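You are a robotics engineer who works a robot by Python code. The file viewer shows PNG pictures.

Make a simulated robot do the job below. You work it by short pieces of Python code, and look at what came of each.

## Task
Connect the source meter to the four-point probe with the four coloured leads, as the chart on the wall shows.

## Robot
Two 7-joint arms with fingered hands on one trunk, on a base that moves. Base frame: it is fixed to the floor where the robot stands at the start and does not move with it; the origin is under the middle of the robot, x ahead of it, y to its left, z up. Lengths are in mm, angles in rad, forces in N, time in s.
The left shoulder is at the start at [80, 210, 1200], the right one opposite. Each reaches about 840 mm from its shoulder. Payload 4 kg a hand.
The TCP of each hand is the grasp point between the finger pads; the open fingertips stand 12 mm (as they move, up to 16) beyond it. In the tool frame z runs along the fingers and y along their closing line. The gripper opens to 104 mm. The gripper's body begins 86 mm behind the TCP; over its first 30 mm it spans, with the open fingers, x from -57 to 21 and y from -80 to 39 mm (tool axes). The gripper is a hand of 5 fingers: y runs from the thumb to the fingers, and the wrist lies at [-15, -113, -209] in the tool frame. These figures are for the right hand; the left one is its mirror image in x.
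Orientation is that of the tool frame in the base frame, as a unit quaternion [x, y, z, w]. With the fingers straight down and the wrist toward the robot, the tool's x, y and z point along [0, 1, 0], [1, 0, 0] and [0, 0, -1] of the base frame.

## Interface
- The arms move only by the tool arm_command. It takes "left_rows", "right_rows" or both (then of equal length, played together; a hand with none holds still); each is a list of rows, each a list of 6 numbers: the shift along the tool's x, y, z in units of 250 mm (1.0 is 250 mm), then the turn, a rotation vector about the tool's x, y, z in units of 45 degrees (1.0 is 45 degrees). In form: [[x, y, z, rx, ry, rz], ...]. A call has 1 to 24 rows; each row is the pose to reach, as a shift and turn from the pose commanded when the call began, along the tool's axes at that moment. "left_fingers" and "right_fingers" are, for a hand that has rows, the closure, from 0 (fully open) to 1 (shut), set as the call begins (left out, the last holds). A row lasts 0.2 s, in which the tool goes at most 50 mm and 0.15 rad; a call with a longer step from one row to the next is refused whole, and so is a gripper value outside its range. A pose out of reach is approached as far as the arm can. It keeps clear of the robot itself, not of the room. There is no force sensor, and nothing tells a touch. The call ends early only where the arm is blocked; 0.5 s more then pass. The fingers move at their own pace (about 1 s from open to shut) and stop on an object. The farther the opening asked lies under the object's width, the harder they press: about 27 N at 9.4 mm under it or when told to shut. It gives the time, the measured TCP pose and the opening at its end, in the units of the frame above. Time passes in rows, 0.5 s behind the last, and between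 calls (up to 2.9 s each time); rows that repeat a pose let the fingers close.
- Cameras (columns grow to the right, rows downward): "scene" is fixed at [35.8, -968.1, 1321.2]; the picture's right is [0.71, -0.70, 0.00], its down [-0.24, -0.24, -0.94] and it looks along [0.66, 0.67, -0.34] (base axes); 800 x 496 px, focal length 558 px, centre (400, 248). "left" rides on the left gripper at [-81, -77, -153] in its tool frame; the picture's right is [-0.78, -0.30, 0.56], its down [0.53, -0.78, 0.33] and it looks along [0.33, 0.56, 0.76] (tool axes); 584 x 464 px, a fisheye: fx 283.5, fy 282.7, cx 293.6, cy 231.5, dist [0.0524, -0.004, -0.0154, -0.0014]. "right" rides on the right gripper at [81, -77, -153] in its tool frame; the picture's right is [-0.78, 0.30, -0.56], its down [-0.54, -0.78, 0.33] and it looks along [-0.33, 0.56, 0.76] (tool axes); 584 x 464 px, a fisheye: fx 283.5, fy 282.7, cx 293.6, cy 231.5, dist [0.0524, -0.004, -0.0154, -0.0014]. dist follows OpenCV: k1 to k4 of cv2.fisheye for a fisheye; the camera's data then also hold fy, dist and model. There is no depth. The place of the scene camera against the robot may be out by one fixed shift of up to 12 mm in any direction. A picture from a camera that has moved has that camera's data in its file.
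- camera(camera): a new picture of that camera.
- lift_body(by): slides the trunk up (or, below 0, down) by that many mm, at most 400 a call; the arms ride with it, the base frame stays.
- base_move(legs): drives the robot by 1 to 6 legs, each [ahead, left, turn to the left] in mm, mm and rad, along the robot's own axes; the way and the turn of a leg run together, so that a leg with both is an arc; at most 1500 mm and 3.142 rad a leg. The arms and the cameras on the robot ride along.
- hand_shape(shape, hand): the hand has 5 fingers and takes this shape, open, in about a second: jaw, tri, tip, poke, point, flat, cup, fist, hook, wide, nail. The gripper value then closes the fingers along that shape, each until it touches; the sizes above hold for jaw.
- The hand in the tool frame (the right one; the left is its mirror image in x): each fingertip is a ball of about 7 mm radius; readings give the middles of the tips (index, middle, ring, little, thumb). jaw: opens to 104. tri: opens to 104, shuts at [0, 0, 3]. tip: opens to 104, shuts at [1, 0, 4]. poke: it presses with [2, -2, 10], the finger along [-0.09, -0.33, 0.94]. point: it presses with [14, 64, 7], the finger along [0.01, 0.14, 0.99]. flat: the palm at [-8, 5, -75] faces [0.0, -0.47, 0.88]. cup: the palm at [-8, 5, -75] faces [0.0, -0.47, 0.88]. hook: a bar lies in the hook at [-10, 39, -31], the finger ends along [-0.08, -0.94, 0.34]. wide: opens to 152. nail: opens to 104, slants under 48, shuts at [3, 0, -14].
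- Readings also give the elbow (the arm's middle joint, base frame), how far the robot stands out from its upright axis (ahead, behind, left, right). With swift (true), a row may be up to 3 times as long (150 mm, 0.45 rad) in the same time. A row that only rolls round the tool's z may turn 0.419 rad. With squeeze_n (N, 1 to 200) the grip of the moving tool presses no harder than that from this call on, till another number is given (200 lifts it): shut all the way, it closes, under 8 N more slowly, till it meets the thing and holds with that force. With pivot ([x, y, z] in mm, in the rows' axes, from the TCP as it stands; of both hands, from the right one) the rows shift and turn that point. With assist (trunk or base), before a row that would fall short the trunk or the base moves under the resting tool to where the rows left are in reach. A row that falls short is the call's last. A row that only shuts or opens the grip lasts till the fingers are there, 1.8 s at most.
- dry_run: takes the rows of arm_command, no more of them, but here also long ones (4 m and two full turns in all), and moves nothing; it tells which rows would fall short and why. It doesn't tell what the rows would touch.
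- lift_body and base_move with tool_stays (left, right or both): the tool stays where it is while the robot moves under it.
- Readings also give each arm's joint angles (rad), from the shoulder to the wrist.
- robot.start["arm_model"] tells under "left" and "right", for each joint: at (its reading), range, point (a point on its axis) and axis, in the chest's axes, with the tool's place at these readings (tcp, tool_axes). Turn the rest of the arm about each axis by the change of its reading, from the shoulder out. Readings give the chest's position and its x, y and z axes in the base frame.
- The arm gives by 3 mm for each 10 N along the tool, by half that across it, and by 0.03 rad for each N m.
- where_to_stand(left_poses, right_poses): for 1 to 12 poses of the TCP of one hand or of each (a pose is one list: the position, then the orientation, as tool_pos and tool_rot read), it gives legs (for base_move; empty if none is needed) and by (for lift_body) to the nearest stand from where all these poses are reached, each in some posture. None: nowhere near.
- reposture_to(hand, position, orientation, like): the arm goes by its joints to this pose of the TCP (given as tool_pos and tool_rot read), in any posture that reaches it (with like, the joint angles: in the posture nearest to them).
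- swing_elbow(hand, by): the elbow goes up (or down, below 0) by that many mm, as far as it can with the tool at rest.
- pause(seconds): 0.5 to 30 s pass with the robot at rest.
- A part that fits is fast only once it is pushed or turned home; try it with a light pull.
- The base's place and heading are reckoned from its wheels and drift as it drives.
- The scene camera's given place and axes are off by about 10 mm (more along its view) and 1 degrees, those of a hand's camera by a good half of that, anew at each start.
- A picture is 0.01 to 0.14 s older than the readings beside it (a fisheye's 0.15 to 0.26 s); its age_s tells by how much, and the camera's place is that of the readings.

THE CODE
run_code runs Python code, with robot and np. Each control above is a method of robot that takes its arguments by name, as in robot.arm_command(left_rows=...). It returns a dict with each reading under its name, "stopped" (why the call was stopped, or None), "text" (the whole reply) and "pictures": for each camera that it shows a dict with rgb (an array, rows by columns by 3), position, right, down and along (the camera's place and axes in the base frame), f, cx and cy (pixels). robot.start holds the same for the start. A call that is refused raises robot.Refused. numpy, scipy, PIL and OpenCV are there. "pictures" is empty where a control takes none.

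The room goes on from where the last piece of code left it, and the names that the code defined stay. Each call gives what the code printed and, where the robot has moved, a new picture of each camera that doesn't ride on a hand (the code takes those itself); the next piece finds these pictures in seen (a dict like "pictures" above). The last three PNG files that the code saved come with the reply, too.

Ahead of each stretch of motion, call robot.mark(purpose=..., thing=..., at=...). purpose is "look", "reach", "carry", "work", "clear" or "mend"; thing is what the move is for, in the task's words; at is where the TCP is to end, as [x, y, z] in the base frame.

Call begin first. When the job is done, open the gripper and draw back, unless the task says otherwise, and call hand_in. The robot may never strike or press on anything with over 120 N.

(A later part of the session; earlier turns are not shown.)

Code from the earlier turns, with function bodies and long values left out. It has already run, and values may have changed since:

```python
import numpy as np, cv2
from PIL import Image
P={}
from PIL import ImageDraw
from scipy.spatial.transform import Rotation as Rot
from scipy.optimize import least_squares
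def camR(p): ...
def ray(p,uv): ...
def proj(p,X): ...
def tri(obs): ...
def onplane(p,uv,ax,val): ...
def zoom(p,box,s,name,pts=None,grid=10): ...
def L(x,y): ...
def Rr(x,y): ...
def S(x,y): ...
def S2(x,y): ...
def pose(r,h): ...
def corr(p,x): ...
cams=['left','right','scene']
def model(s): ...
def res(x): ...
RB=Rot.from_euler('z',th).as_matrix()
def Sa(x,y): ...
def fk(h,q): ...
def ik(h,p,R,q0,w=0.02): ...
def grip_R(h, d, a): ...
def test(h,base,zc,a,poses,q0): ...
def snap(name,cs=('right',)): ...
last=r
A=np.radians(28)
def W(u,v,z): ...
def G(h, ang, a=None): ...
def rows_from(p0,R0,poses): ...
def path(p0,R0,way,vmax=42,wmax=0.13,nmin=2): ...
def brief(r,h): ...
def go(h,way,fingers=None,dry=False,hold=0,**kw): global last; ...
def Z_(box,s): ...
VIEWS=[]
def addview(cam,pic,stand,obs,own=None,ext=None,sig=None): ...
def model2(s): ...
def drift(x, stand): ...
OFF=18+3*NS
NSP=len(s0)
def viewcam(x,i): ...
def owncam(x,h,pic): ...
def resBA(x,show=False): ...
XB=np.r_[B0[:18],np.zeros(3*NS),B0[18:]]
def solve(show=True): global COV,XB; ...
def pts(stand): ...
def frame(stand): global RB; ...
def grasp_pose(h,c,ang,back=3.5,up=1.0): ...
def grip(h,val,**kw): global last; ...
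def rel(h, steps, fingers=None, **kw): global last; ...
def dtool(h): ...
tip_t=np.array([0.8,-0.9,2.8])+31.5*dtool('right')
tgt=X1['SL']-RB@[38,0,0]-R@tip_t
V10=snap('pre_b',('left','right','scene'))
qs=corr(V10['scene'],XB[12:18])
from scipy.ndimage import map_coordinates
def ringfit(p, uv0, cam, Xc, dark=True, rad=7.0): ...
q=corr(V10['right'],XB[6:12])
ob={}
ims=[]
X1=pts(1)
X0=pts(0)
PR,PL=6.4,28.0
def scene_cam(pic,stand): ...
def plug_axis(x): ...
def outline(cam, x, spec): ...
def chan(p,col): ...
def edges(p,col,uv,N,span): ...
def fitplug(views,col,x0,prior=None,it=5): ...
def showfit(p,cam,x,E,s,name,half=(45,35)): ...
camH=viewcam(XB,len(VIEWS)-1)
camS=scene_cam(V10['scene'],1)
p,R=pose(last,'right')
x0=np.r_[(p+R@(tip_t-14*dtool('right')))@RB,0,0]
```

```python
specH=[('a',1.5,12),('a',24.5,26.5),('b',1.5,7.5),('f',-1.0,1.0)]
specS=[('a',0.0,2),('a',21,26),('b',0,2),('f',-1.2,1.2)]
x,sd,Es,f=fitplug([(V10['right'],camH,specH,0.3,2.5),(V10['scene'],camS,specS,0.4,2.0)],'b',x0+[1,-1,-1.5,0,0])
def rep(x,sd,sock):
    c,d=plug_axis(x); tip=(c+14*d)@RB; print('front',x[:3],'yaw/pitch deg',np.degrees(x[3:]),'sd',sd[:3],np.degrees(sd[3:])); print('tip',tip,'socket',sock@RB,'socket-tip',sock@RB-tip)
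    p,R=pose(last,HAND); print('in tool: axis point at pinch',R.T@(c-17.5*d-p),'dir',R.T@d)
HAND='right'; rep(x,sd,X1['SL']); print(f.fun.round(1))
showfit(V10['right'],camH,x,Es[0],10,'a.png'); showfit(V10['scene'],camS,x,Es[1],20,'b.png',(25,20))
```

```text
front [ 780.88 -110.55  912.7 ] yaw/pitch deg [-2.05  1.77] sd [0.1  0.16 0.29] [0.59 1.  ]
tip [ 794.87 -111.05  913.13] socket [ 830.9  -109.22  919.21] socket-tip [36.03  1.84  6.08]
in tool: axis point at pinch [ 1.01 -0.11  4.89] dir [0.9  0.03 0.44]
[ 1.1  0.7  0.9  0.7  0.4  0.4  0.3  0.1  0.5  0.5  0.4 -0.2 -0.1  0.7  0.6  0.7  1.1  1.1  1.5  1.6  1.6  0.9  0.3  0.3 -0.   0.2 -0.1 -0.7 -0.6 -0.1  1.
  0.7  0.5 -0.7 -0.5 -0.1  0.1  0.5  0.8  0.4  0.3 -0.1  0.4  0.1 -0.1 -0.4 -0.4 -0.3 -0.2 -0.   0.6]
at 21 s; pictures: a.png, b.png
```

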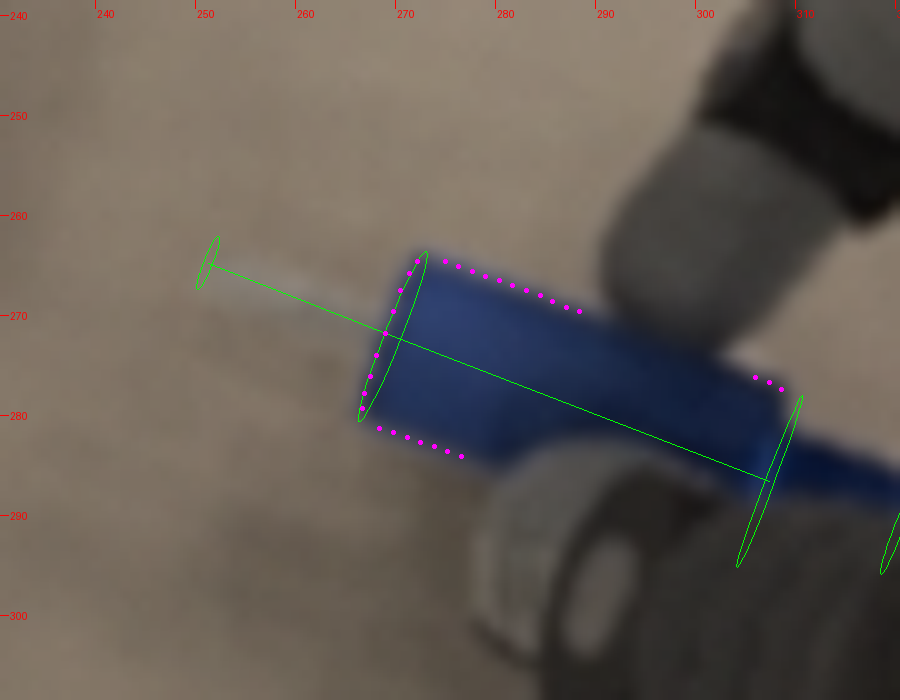

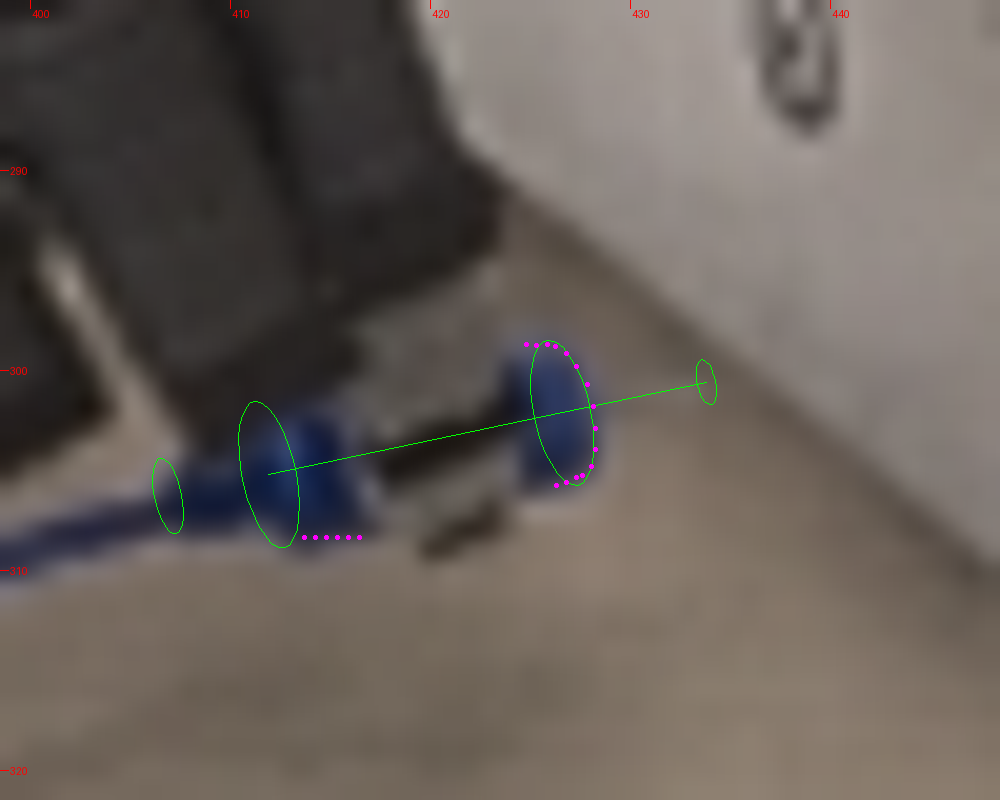

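```python
PR,PL=6.3,27.5
specH=[('a',1.5,12),('a',24.,26.),('b',1.5,7.5),('f',-1.0,1.0)]
specS=[('a',-0.0,2),('a',21,25),('b',0,1),('f',-1.2,1.2)]
x2,sd,Es,f=fitplug([(V10['right'],camH,specH,0.3,2.5),(V10['scene'],camS,specS,0.4,2.0)],'k',x)
rep(x2,sd,X1['SL']); print(f.fun.round(1))
xm=(x+x2)/2
def align_rows(h,x,sock,gap,n=3,rotgain=1.0,lead=True):
    # bench-frame steps that bring the pin tip to 'gap' mm before the socket, with the plug along the socket's axis
    c,d=plug_axis(x); tip=c+14*d; p,R=pose(last,h); U=RB[:,0]
    w=np.cross(d,U); w=w/np.linalg.norm(w)*np.arcsin(np.linalg.norm(w))*rotgain
    Rw=Rot.from_rotvec(w).as_matrix(); pn=sock-gap*U+Rw@(p-tip); dp=(pn-p)@RB; wb=w@RB; steps=[]
    for i in range(1,n+1):
        t=i/n; a=min(1,t*1.5) if lead else t; e=np.sin(t*np.pi/2)
        steps.append(np.r_[dp[0]*e,dp[1]*a,dp[2]*a,wb*a])
    print('align',dp,np.degrees(wb)); return steps
rel('right',align_rows('right',xm,X1['SL'],4,rotgain=0.8))
V11=snap('near_b',('right','scene'))
zoom(V11['right'],(220,230,330,320),10,'a.png'); zoom(V11['scene'],(420,275,470,315),20,'b.png')
```

```text
front [ 781.02 -110.95  911.77] yaw/pitch deg [-1.68  0.05] sd [0.11 0.22 0.45] [0.69 1.3 ]
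tip [ 795.01 -111.36  911.78] socket [ 830.9  -109.22  919.21] socket-tip [35.89  2.15  7.42]
in tool: axis point at pinch [0.93 0.4  5.31] dir [0.88 0.03 0.47]
[ 1.2  0.2  0.6  0.5  0.4  0.5  0.4  0.1  0.3  0.2 -0.1  0.1  0.3 -0.   0.5  0.2  0.8  0.7  1.1  1.9  1.2  0.8  0.2 -0.   0.   0.  -0.4 -0.6 -0.4 -0.7  1.5
  1.3  1.2 -0.4 -0.2  0.   0.2 -0.3  0.8  0.8  1.6  0.4  0.6  0.6  0.3  0.   0.3  1.1  1.9]
align [31.98  1.09  7.19] [-0.    0.73  1.49]
t 21.9 stopped None | tcp(bench) [ 793.28 -109.47  924.8 ] open 14.3 q [0.775, 0.712, -0.798, 1.157, -0.257, -1.452, 2.002] elbow [ 397.35  -95.46 1051.3 ] chest z 1290.3
  tips [0.7, 10.8, 2.7] [0.9, -12.7, 1.7]
  moved [33.07  0.55  8.8 ]
at 22 s; pictures: scene, a.png, b.png
```

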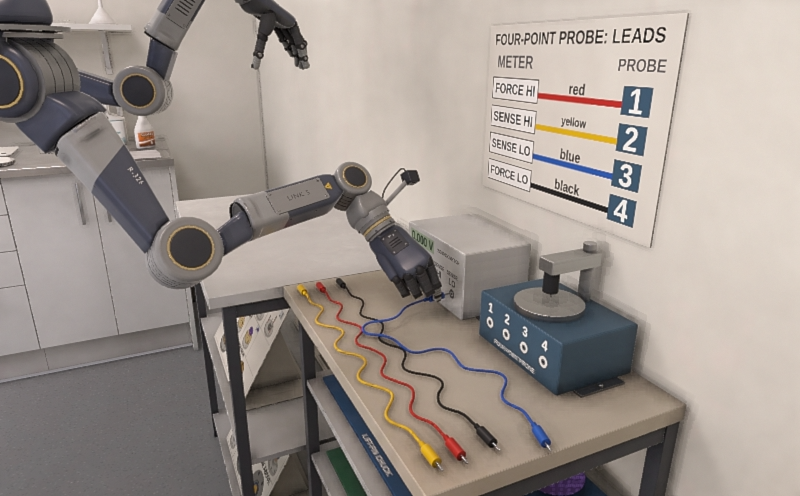

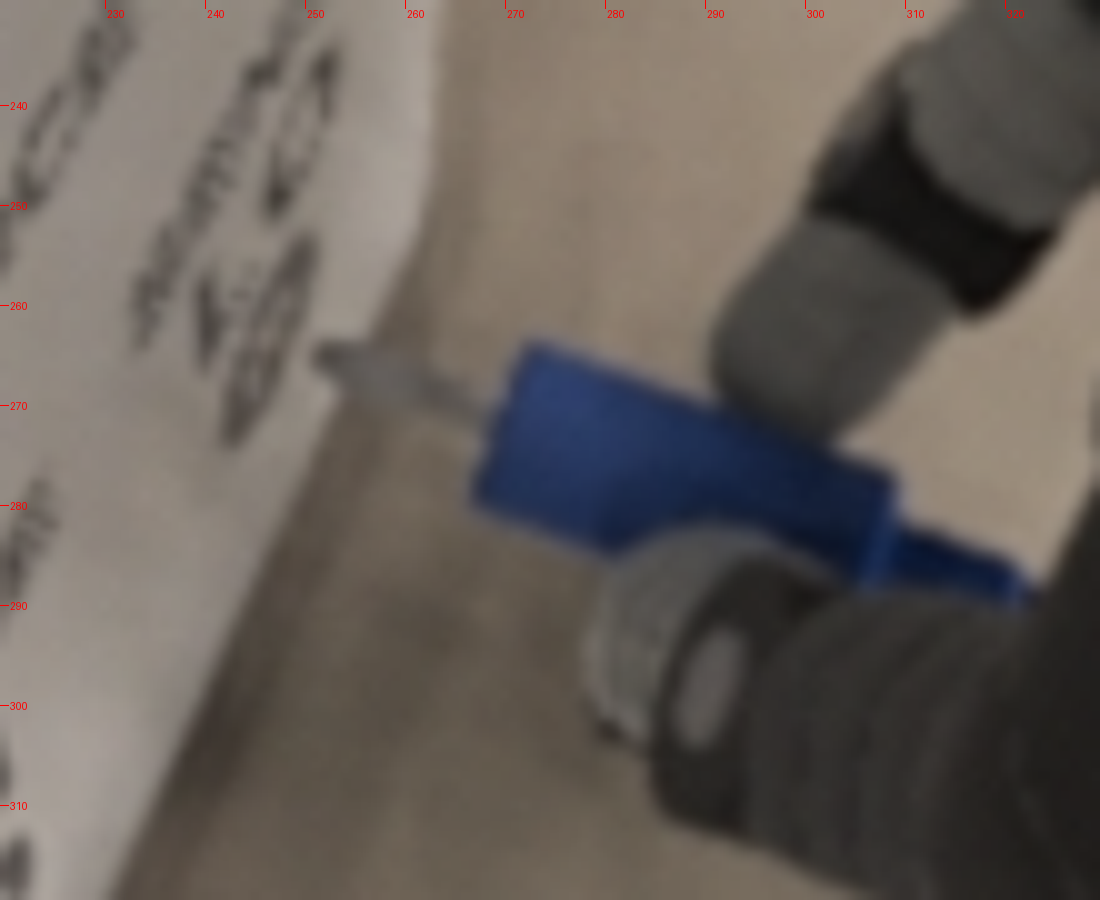

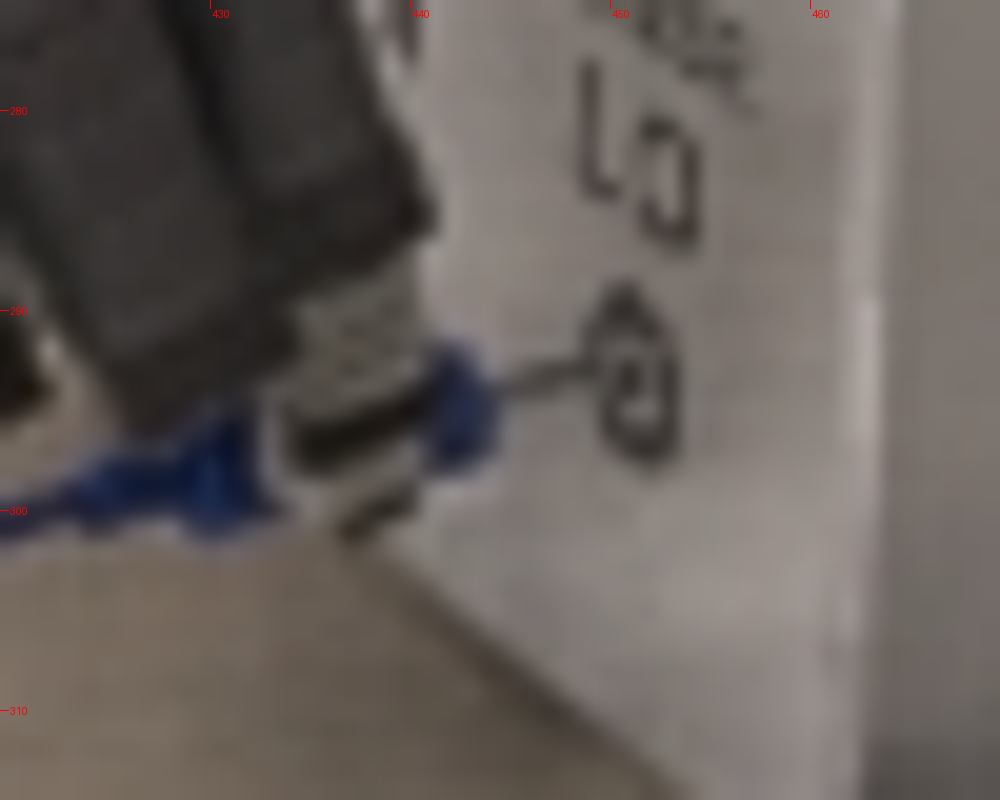

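```python
def localize(pic,h,X,socks,verbose=True):
    c=cams.index(h); q0=corr(pic,XB[6*c:6*c+6]); q=q0
    for it in range(2):
        ob={k:ringfit(pic,proj(q,X[k]),q,X[k],dark=k[0]!='P',rad=8.3)[0] for k in socks}
        def r(e): 
            qq=corr(q0,e); return np.r_[e[:3]/0.8,e[3:]/0.002,np.concatenate([(proj(qq,X[k])-ob[k])/0.25 for k in socks])]
        f=least_squares(r,np.zeros(6),x_scale=[1,1,1,.003,.003,.003],loss='soft_l1'); q=corr(q0,f.x)
    if verbose: print('cam corr',f.x*[1,1,1,57.3,57.3,57.3],'res px',f.fun[6:]*.25)
    return q,ob
camH,ob=localize(V11['right'],'right',X1,['SL','SH','FL'])
camS=scene_cam(V11['scene'],1)
print('scene sock',proj(camS,X1['SL']),ringfit(P['scene'],proj(camS,X1['SL']),camS,X1['SL'],rad=8.3)[0])
xg=np.r_[X1['SL']@RB-[18,0,0],0,0]
for col in 'bk':
    x,sd,Es,f=fitplug([(V11['right'],camH,specH,0.3,2.5),(V11['scene'],camS,specS,0.4,2.0)],col,xg); rep(x,sd,X1['SL'])
im=showfit(V11['right'],camH,x,Es[0],10,'a.png'); showfit(V11['scene'],camS,x,Es[1],20,'b.png',(25,20))
zoom(V11['right'],(140,230,290,420),6,'c.png',list(ob.values()))
```

```text
cam corr [-0.65 -1.19 -0.2   0.05 -0.    0.08] res px [ 0.28 -0.18 -0.24  0.53 -0.02 -0.15]
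scene sock [451.29 293.56] [451.19 293.55]
front [ 813.4  -109.21  920.71] yaw/pitch deg [0.88 3.77] sd [0.1  0.19 0.38] [0.63 1.15]
tip [ 827.36 -108.99  921.63] socket [ 830.9  -109.22  919.21] socket-tip [ 3.53 -0.22 -2.43]
in tool: axis point at pinch [-0.07  0.1   5.87] dir [0.92 0.01 0.4 ]
front [ 813.26 -109.55  920.03] yaw/pitch deg [-0.2   0.07] sd [0.12 0.23 0.46] [0.72 1.36]
tip [ 827.26 -109.6   920.05] socket [ 830.9  -109.22  919.21] socket-tip [ 3.64  0.38 -0.84]
in tool: axis point at pinch [-0.02  0.1   5.39] dir [0.89 0.03 0.46]
at 22 s; pictures: a.png, b.png, c.png
```

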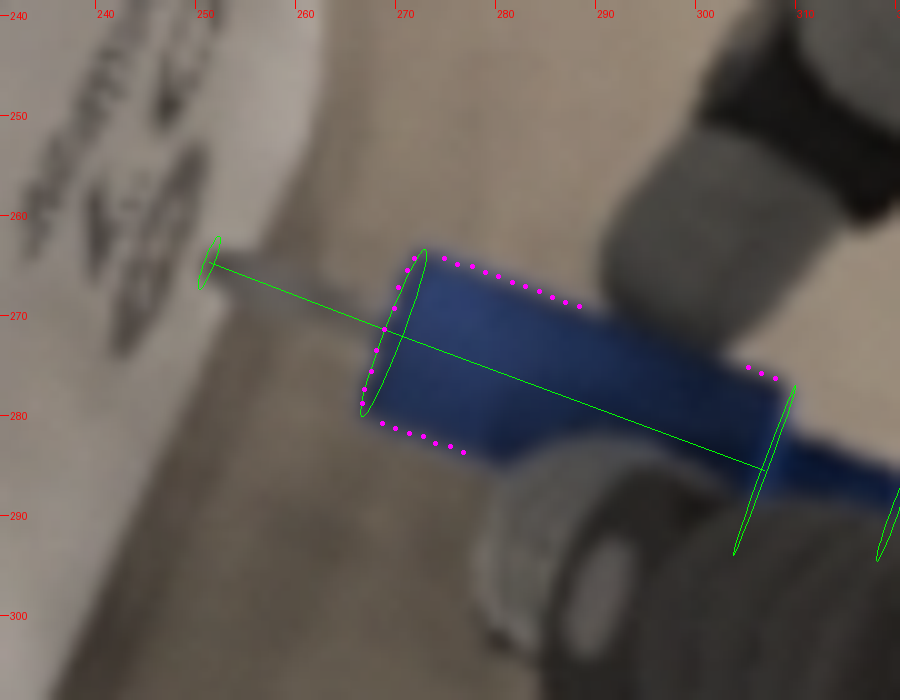

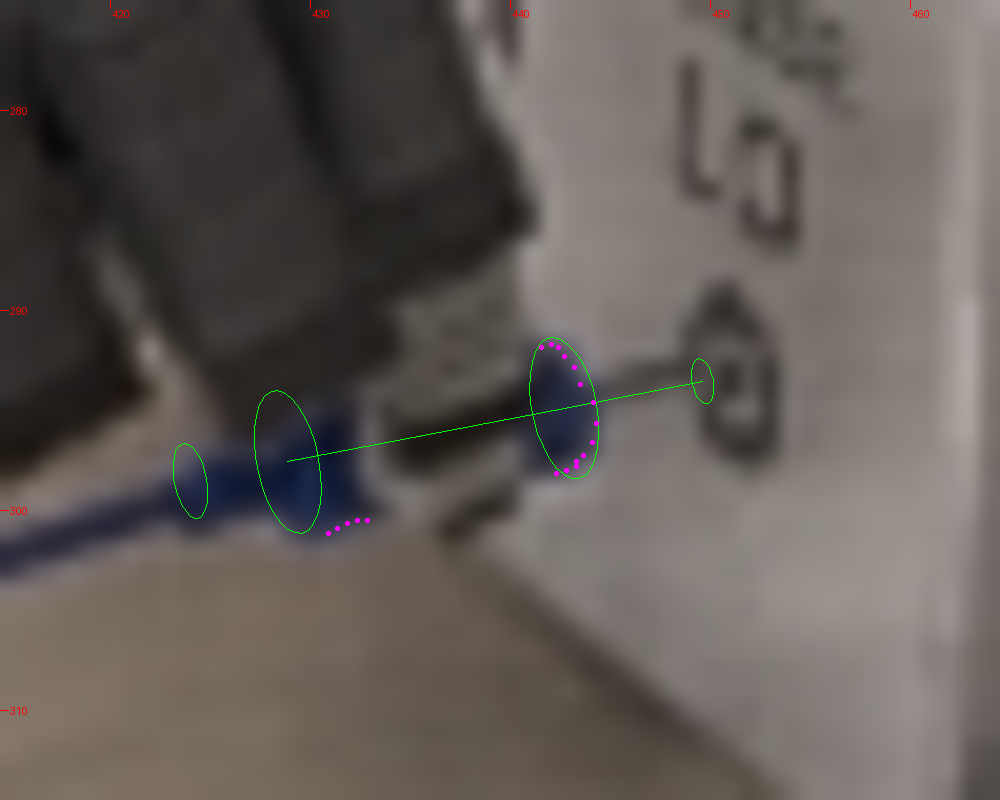

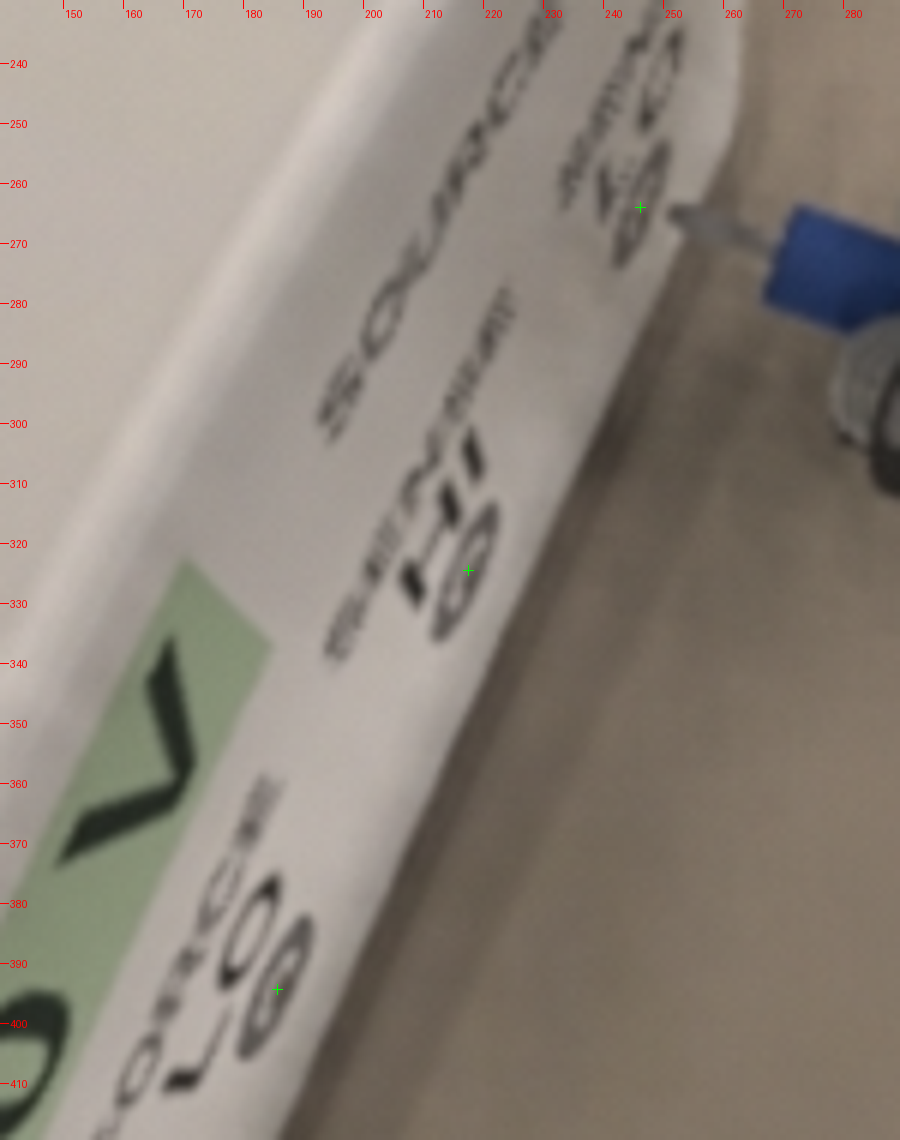

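```python
robot.mark(purpose='work',thing='blue lead into SENSE LO',at=list(pose(last,'right')[0]+RB@[18,0,-1.4]))
rel('right',[(1,0.1,-1.4),(4,0.1,-1.4),(8,0.1,-1.4)])
def check(name,h,sock,socks,col,gap,cols=None,scene=True):
    global camH,camS,Vn,xn
    Vn=snap(name,(h,'scene')); camH,ob=localize(Vn[h],h,XC,socks); camS=scene_cam(Vn['scene'],STAND)
    xg=np.r_[XC[sock]@RB-[14+gap,0,0],0,0]; xs=[]
    for c in (cols or [col,'k']):
        vs=[(Vn[h],camH,specH,0.3,2.5)]+([(Vn['scene'],camS,specS,0.4,2.0)] if scene else [])
        x,sd,Es,f=fitplug(vs,c,xg); rep(x,sd,XC[sock]); xs.append(x)
    xn=np.mean(xs,0)
    a=showfit(Vn[h],camH,xn,Es[0],10,None); b=showfit(Vn['scene'],camS,xn,Es[1] if scene else None,20,None,(22,18))
    im=Image.new('RGB',(a.width+b.width,max(a.height,b.height))); im.paste(a,(0,0)); im.paste(b,(a.width,0)); im.save('a.png')
XC=X1; STAND=1
check('in1_b','right','SL',['SH','FL'],'b',-4)
```

```text
t 23.0 stopped None | tcp(bench) [ 799.5  -109.03  922.2 ] open 14.3 q [0.756, 0.733, -0.789, 1.117, -0.25, -1.435, 2.009] elbow [ 400.42  -93.07 1057.8 ] chest z 1290.3
  tips [0.7, 10.8, 2.7] [0.6, -12.5, 2.1]
  moved [ 6.22  0.44 -2.6 ]
cam corr [-0.31 -0.12  0.65  0.01  0.    0.03] res px [ 0.01  0.13 -0.02 -0.15]
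front [ 819.69 -109.45  918.57] yaw/pitch deg [-0.07  1.31] sd [0.11 0.18 0.36] [0.62 1.13]
tip [ 833.69 -109.47  918.89] socket [ 830.9  -109.22  919.21] socket-tip [-2.79  0.26  0.32]
in tool: axis point at pinch [0.52 0.49 4.81] dir [0.9  0.03 0.44]
front [ 819.76 -109.58  918.43] yaw/pitch deg [-0.28  0.22] sd [0.12 0.22 0.42] [0.72 1.3 ]
tip [ 833.76 -109.65  918.48] socket [ 830.9  -109.22  919.21] socket-tip [-2.86  0.43  0.73]
in tool: axis point at pinch [0.67 0.56 4.67] dir [0.89 0.03 0.46]
at 23 s; pictures: scene, a.png
```

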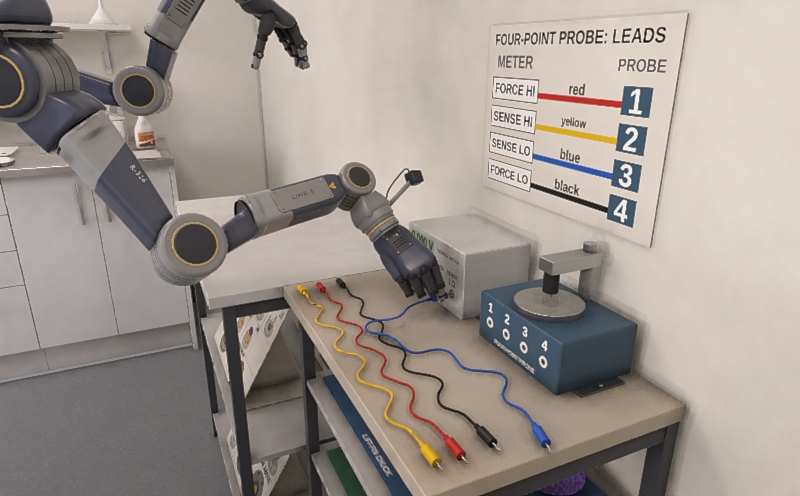

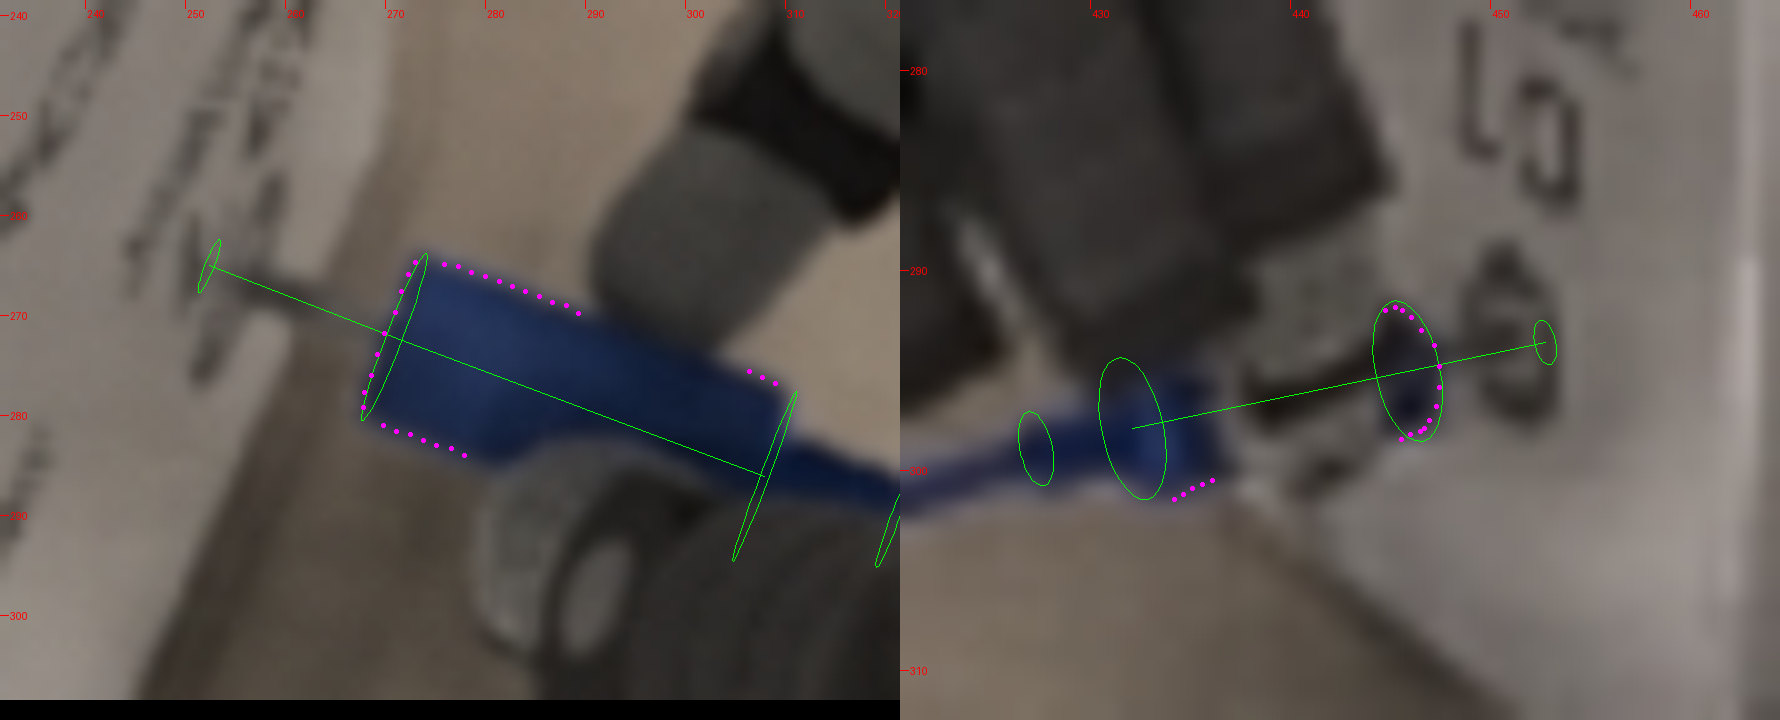

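```python
rel('right',[(4,0.1,0.2),(8,0.2,0.3),(12,0.2,0.3)],squeeze_n=11)
check('in2_b','right','SL',['SH','FL'],'b',-12)
```

```text
t 24.1 stopped None | tcp(bench) [ 811.62 -109.02  923.9 ] open 11.6 q [0.723, 0.771, -0.775, 1.045, -0.236, -1.41, 2.019] elbow [ 411.46  -90.37 1066.6 ] chest z 1290.3
  tips [2.3, 6.9, 2.0] [-0.1, -8.7, 2.7]
  moved [12.11  0.01  1.7 ]
cam corr [-0.29  0.52  0.23 -0.03  0.    0.03] res px [ 0.06  0.19 -0.07 -0.15]
front [ 825.6  -108.65  916.91] yaw/pitch deg [-0.42 15.39] sd [0.19 0.2  0.32] [0.72 1.13]
tip [ 839.09 -108.75  920.62] socket [ 830.9  -109.22  919.21] socket-tip [-8.2  -0.47 -1.42]
in tool: axis point at pinch [-7.91 -0.5   9.01] dir [0.98 0.03 0.21]
front [ 827.6  -110.28  917.76] yaw/pitch deg [5.15 8.08] sd [0.18 0.19 0.37] [0.73 1.27]
tip [ 841.41 -109.04  919.73] socket [ 830.9  -109.22  919.21] socket-tip [-10.51  -0.18  -0.52]
in tool: axis point at pinch [-5.14  2.84  7.  ] dir [ 0.94 -0.06  0.33]
at 24 s; pictures: scene, a.png
```

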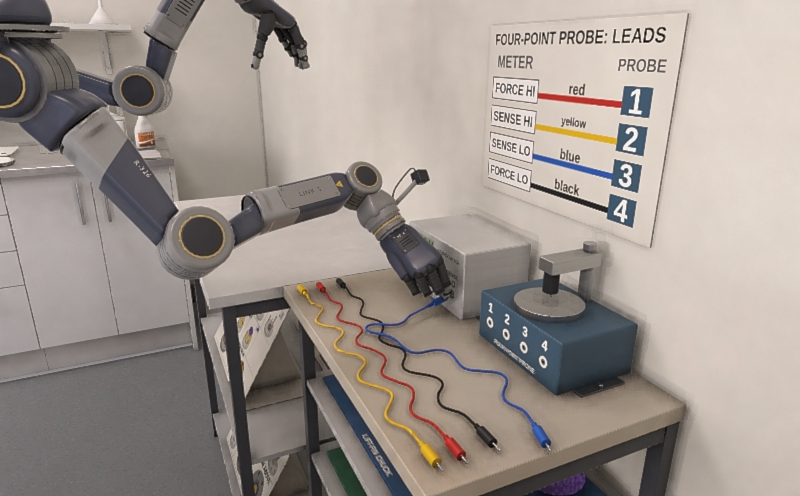

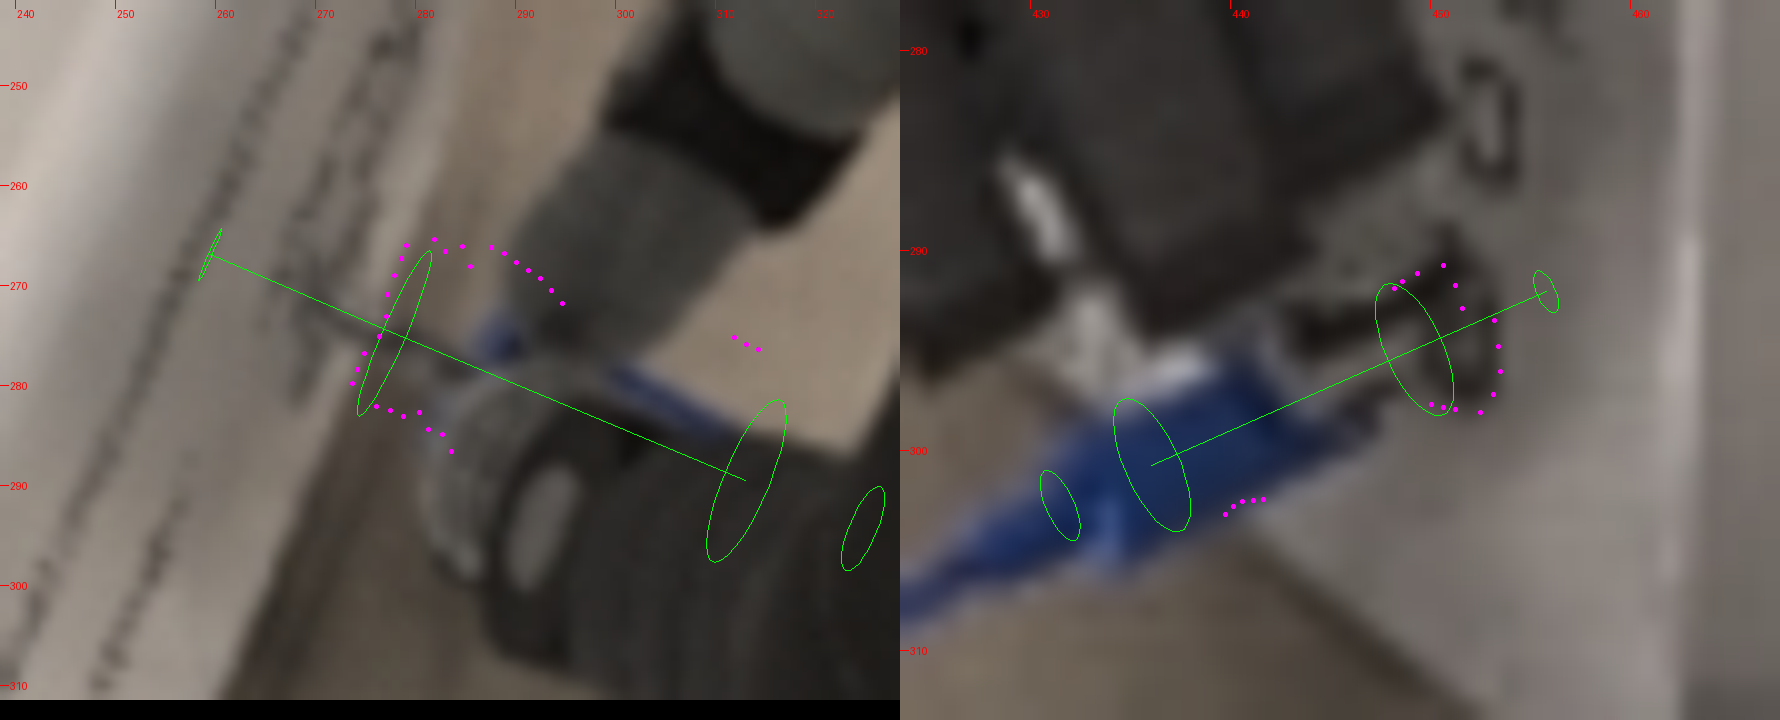

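```python
robot.mark(purpose='mend',thing='blue lead into SENSE LO',at=list(pose(last,'right')[0]+RB@[-12,0,-8]))
grip('right',0.74)
Vn=snap('open2_b',('right','scene'))
zoom(Vn['right'],(220,220,360,340),8,'a.png'); zoom(Vn['scene'],(405,270,475,330),16,'b.png')
```

```text
t 25.6 stopped None | tcp(bench) [ 813.08 -109.24  923.1 ] open 27.6 q [0.723, 0.771, -0.775, 1.047, -0.237, -1.41, 2.019] elbow [ 411.46  -90.37 1066.6 ] chest z 1290.3
  tips [-0.3, 19.5, 4.0] [0.0, -21.6, 2.8]
at 26 s; pictures: scene, a.png, b.png
```

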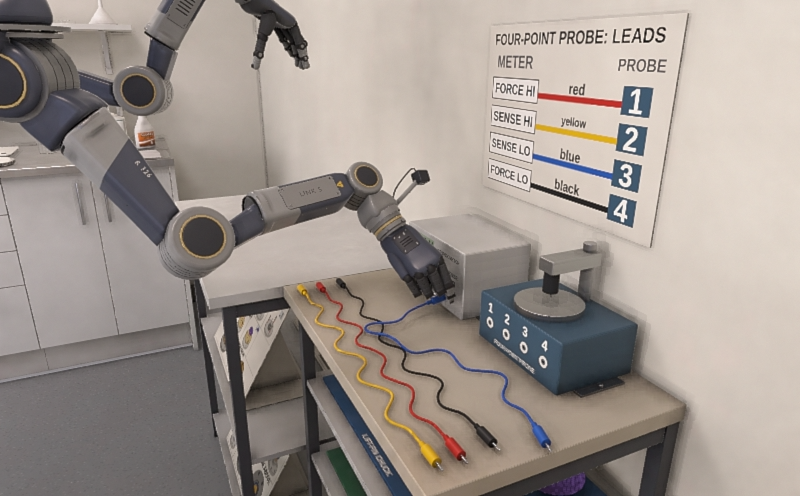

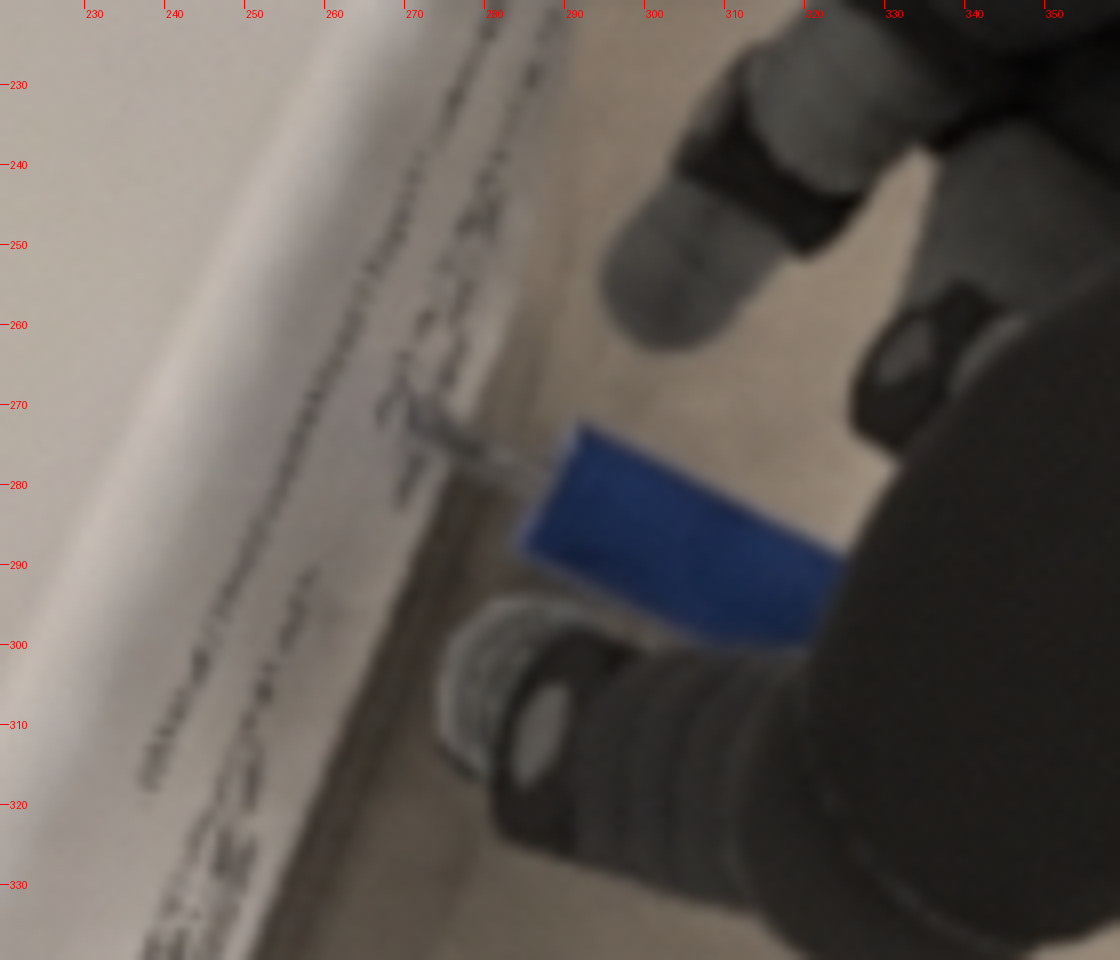

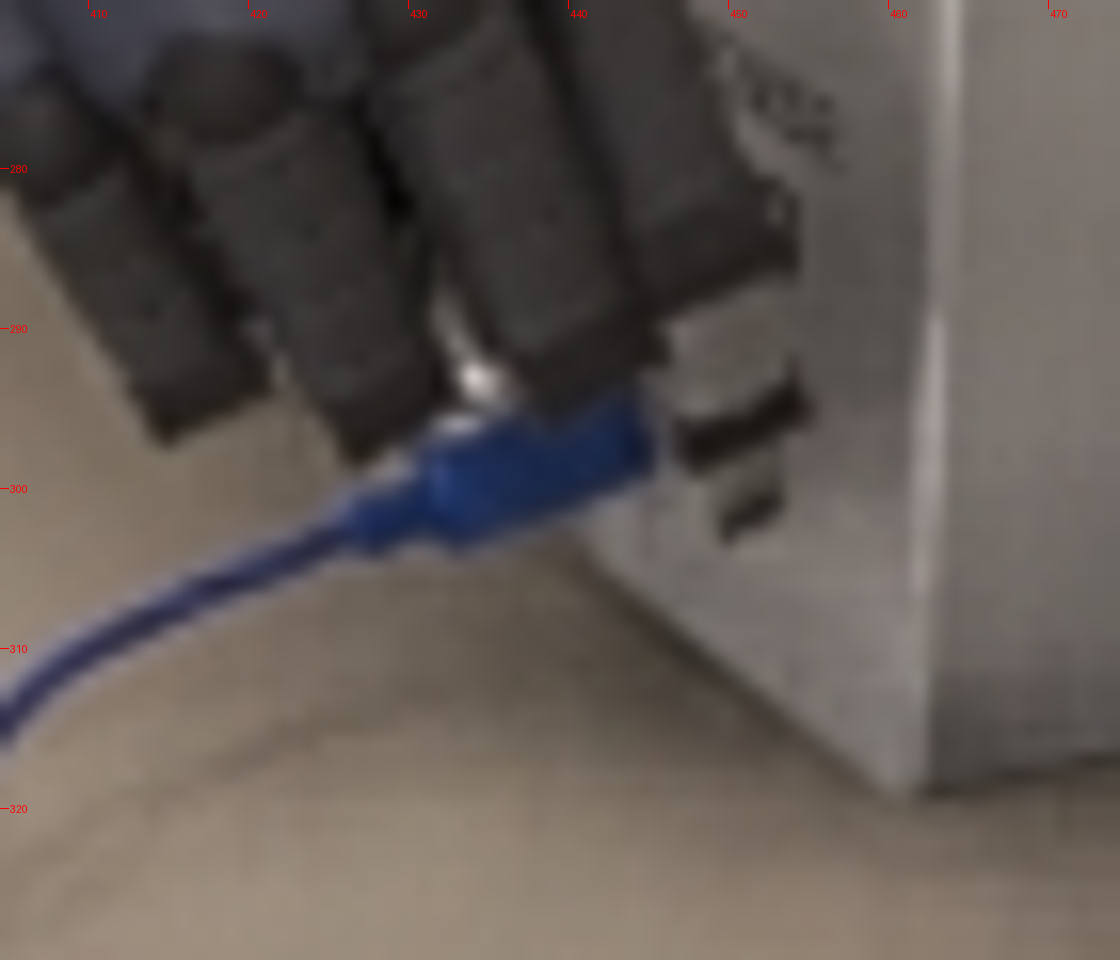

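```python
camH,ob=localize(Vn['right'],'right',X1,['SH','FL']); camS=scene_cam(Vn['scene'],1)
xg=np.r_[X1['SL']@RB-[11.5,0,1.5],0,0.12]
for c in 'bk':
    x,sd,Es,f=fitplug([(Vn['right'],camH,[('a',1.5,23),('b',1.5,14),('f',-1,1)],0.3,2.5),(Vn['scene'],camS,[('a',2,26),('b',22,26)],0.4,2.0)],c,xg); rep(x,sd,X1['SL'])
    c_,d_=plug_axis(x); print('axis at panel',(c_+d_*((X1['SL']-c_)@RB[:,0])/(d_@RB[:,0])-X1['SL'])@RB)
def both(Vn,h,x,Es=(None,None)):
    a=showfit(Vn[h],camH,x,Es[0],10,None); b=showfit(Vn['scene'],camS,x,Es[1],20,None,(22,18))
    im=Image.new('RGB',(a.width+b.width,max(a.height,b.height))); im.paste(a,(0,0)); im.paste(b,(a.width,0)); im.save('a.png')
both(Vn,'right',x,Es)
```

```text
cam corr [ 0.24  0.77  1.1  -0.02  0.04  0.02] res px [ 0.06  0.46 -0.03 -0.32]
front [ 819.07 -107.29  916.84] yaw/pitch deg [-2.35 12.89] sd [0.16 0.16 0.29] [0.63 1.13]
tip [ 832.71 -107.85  919.96] socket [ 830.9  -109.22  919.21] socket-tip [-1.81 -1.37 -0.75]
in tool: axis point at pinch [-14.44  -2.88   3.96] dir [0.97 0.06 0.25]
axis at panel [0.   1.44 0.34]
front [ 818.45 -107.55  916.47] yaw/pitch deg [-3.08 12.31] sd [0.15 0.18 0.3 ] [0.7  1.18]
tip [ 832.11 -108.29  919.45] socket [ 830.9  -109.22  919.21] socket-tip [-1.21 -0.93 -0.25]
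in tool: axis point at pinch [-15.11  -2.85   3.83] dir [0.96 0.08 0.26]
axis at panel [ 0.    0.99 -0.02]
at 26 s; pictures: a.png
```

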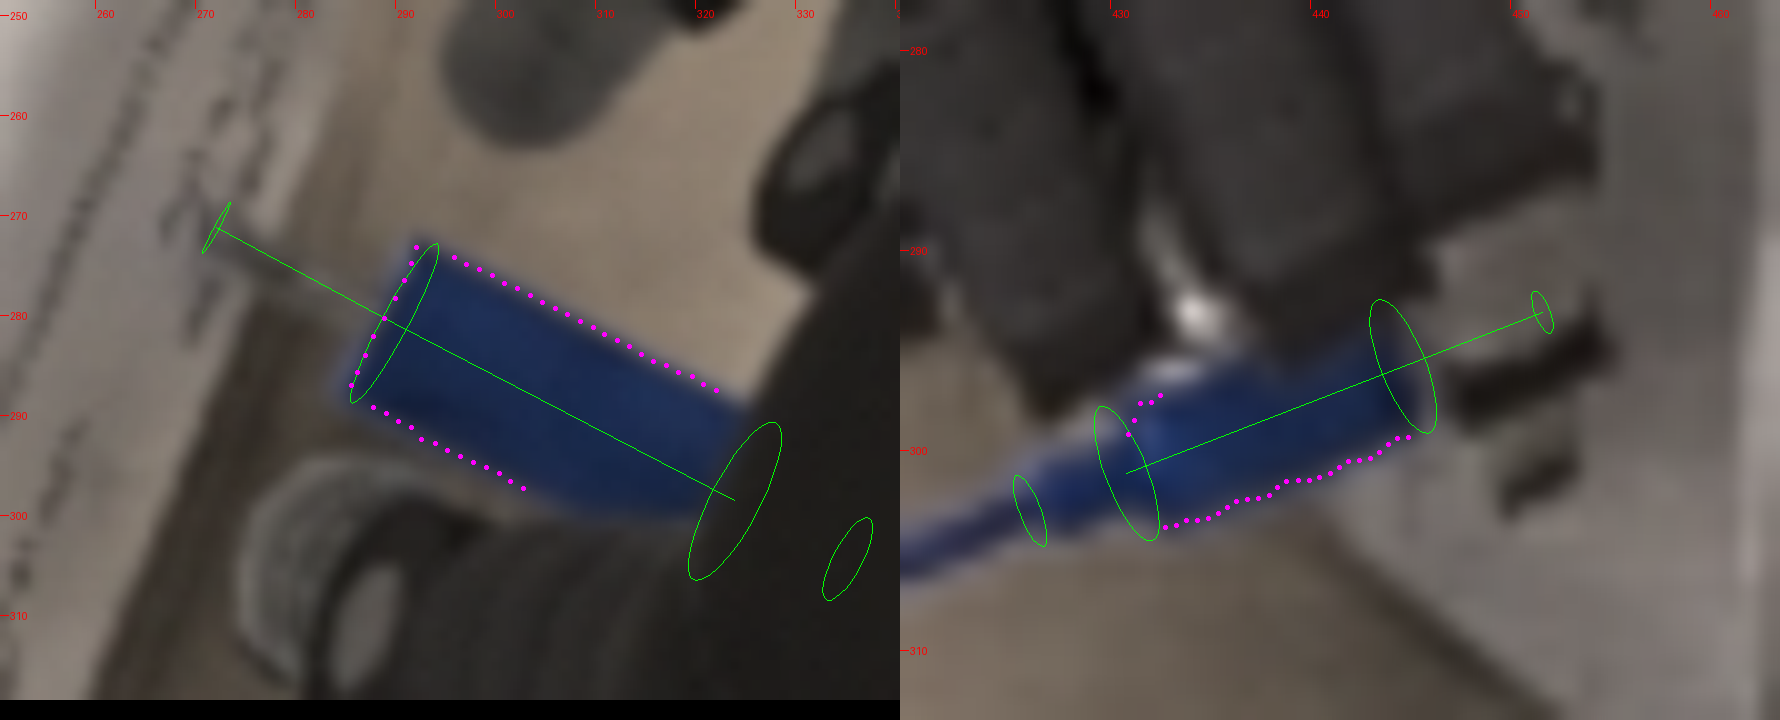

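```python
xs_=np.array([818.8,-107.4,916.65,np.radians(-2.7),np.radians(12.6)])
def regrip_pose(h,x,back=18.5,deep=1.0):
    c,d=plug_axis(x); U=RB[:,0]; w=np.cross(U,d); w=w/np.linalg.norm(w)*np.arcsin(np.linalg.norm(w))
    R=Rot.from_rotvec(w).as_matrix()@G(h,0); s=1 if h=='right' else -1
    up=np.array([s*np.sin(A),0,-np.cos(A)])
    return c-back*d-R@(np.array([0.8*s,-0.9,2.2])+deep*up),R
def steps_to(h,pn,Rn,n):
    p,R=pose(last,h); dp=(pn-p)@RB; w=Rot.from_matrix(Rn@R.T).as_rotvec()@RB
    return [np.r_[dp,w]*e for e in (0.5-0.5*np.cos(np.pi*np.arange(1,n+1)/n))*0.5+0.5*np.arange(1,n+1)/n]
pn,Rn=regrip_pose('right',xs_); print(pn@RB)
rel('right',steps_to('right',pn,Rn,3))
Vn=snap('re_b',('right','scene'))
camH,ob=localize(Vn['right'],'right',X1,['SH','FL']); camS=scene_cam(Vn['scene'],1)
both(Vn,'right',xs_)
p,R=pose(last,'right'); c,d=plug_axis(xs_); print(R.T@(c-18.5*d-p),R.T@d)
```

```text
[ 798.91 -107.37  912.78]
t 26.8 stopped None | tcp(bench) [ 798.07 -107.42  912.7 ] open 27.6 q [0.784, 0.6, -0.817, 1.176, -0.449, -1.306, 2.267] elbow [ 368.2   -83.01 1033.9 ] chest z 1290.3
  tips [-0.3, 19.5, 4.0] [0.0, -21.6, 2.8]
  moved [-15.01   1.82 -10.4 ]
cam corr [-0.61  0.68  0.03 -0.04 -0.01  0.03] res px [ 0.05  0.15 -0.07 -0.1 ]
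[ 1.97 -0.99  1.78] [0.89 0.   0.46]
at 27 s; pictures: scene, a.png
```

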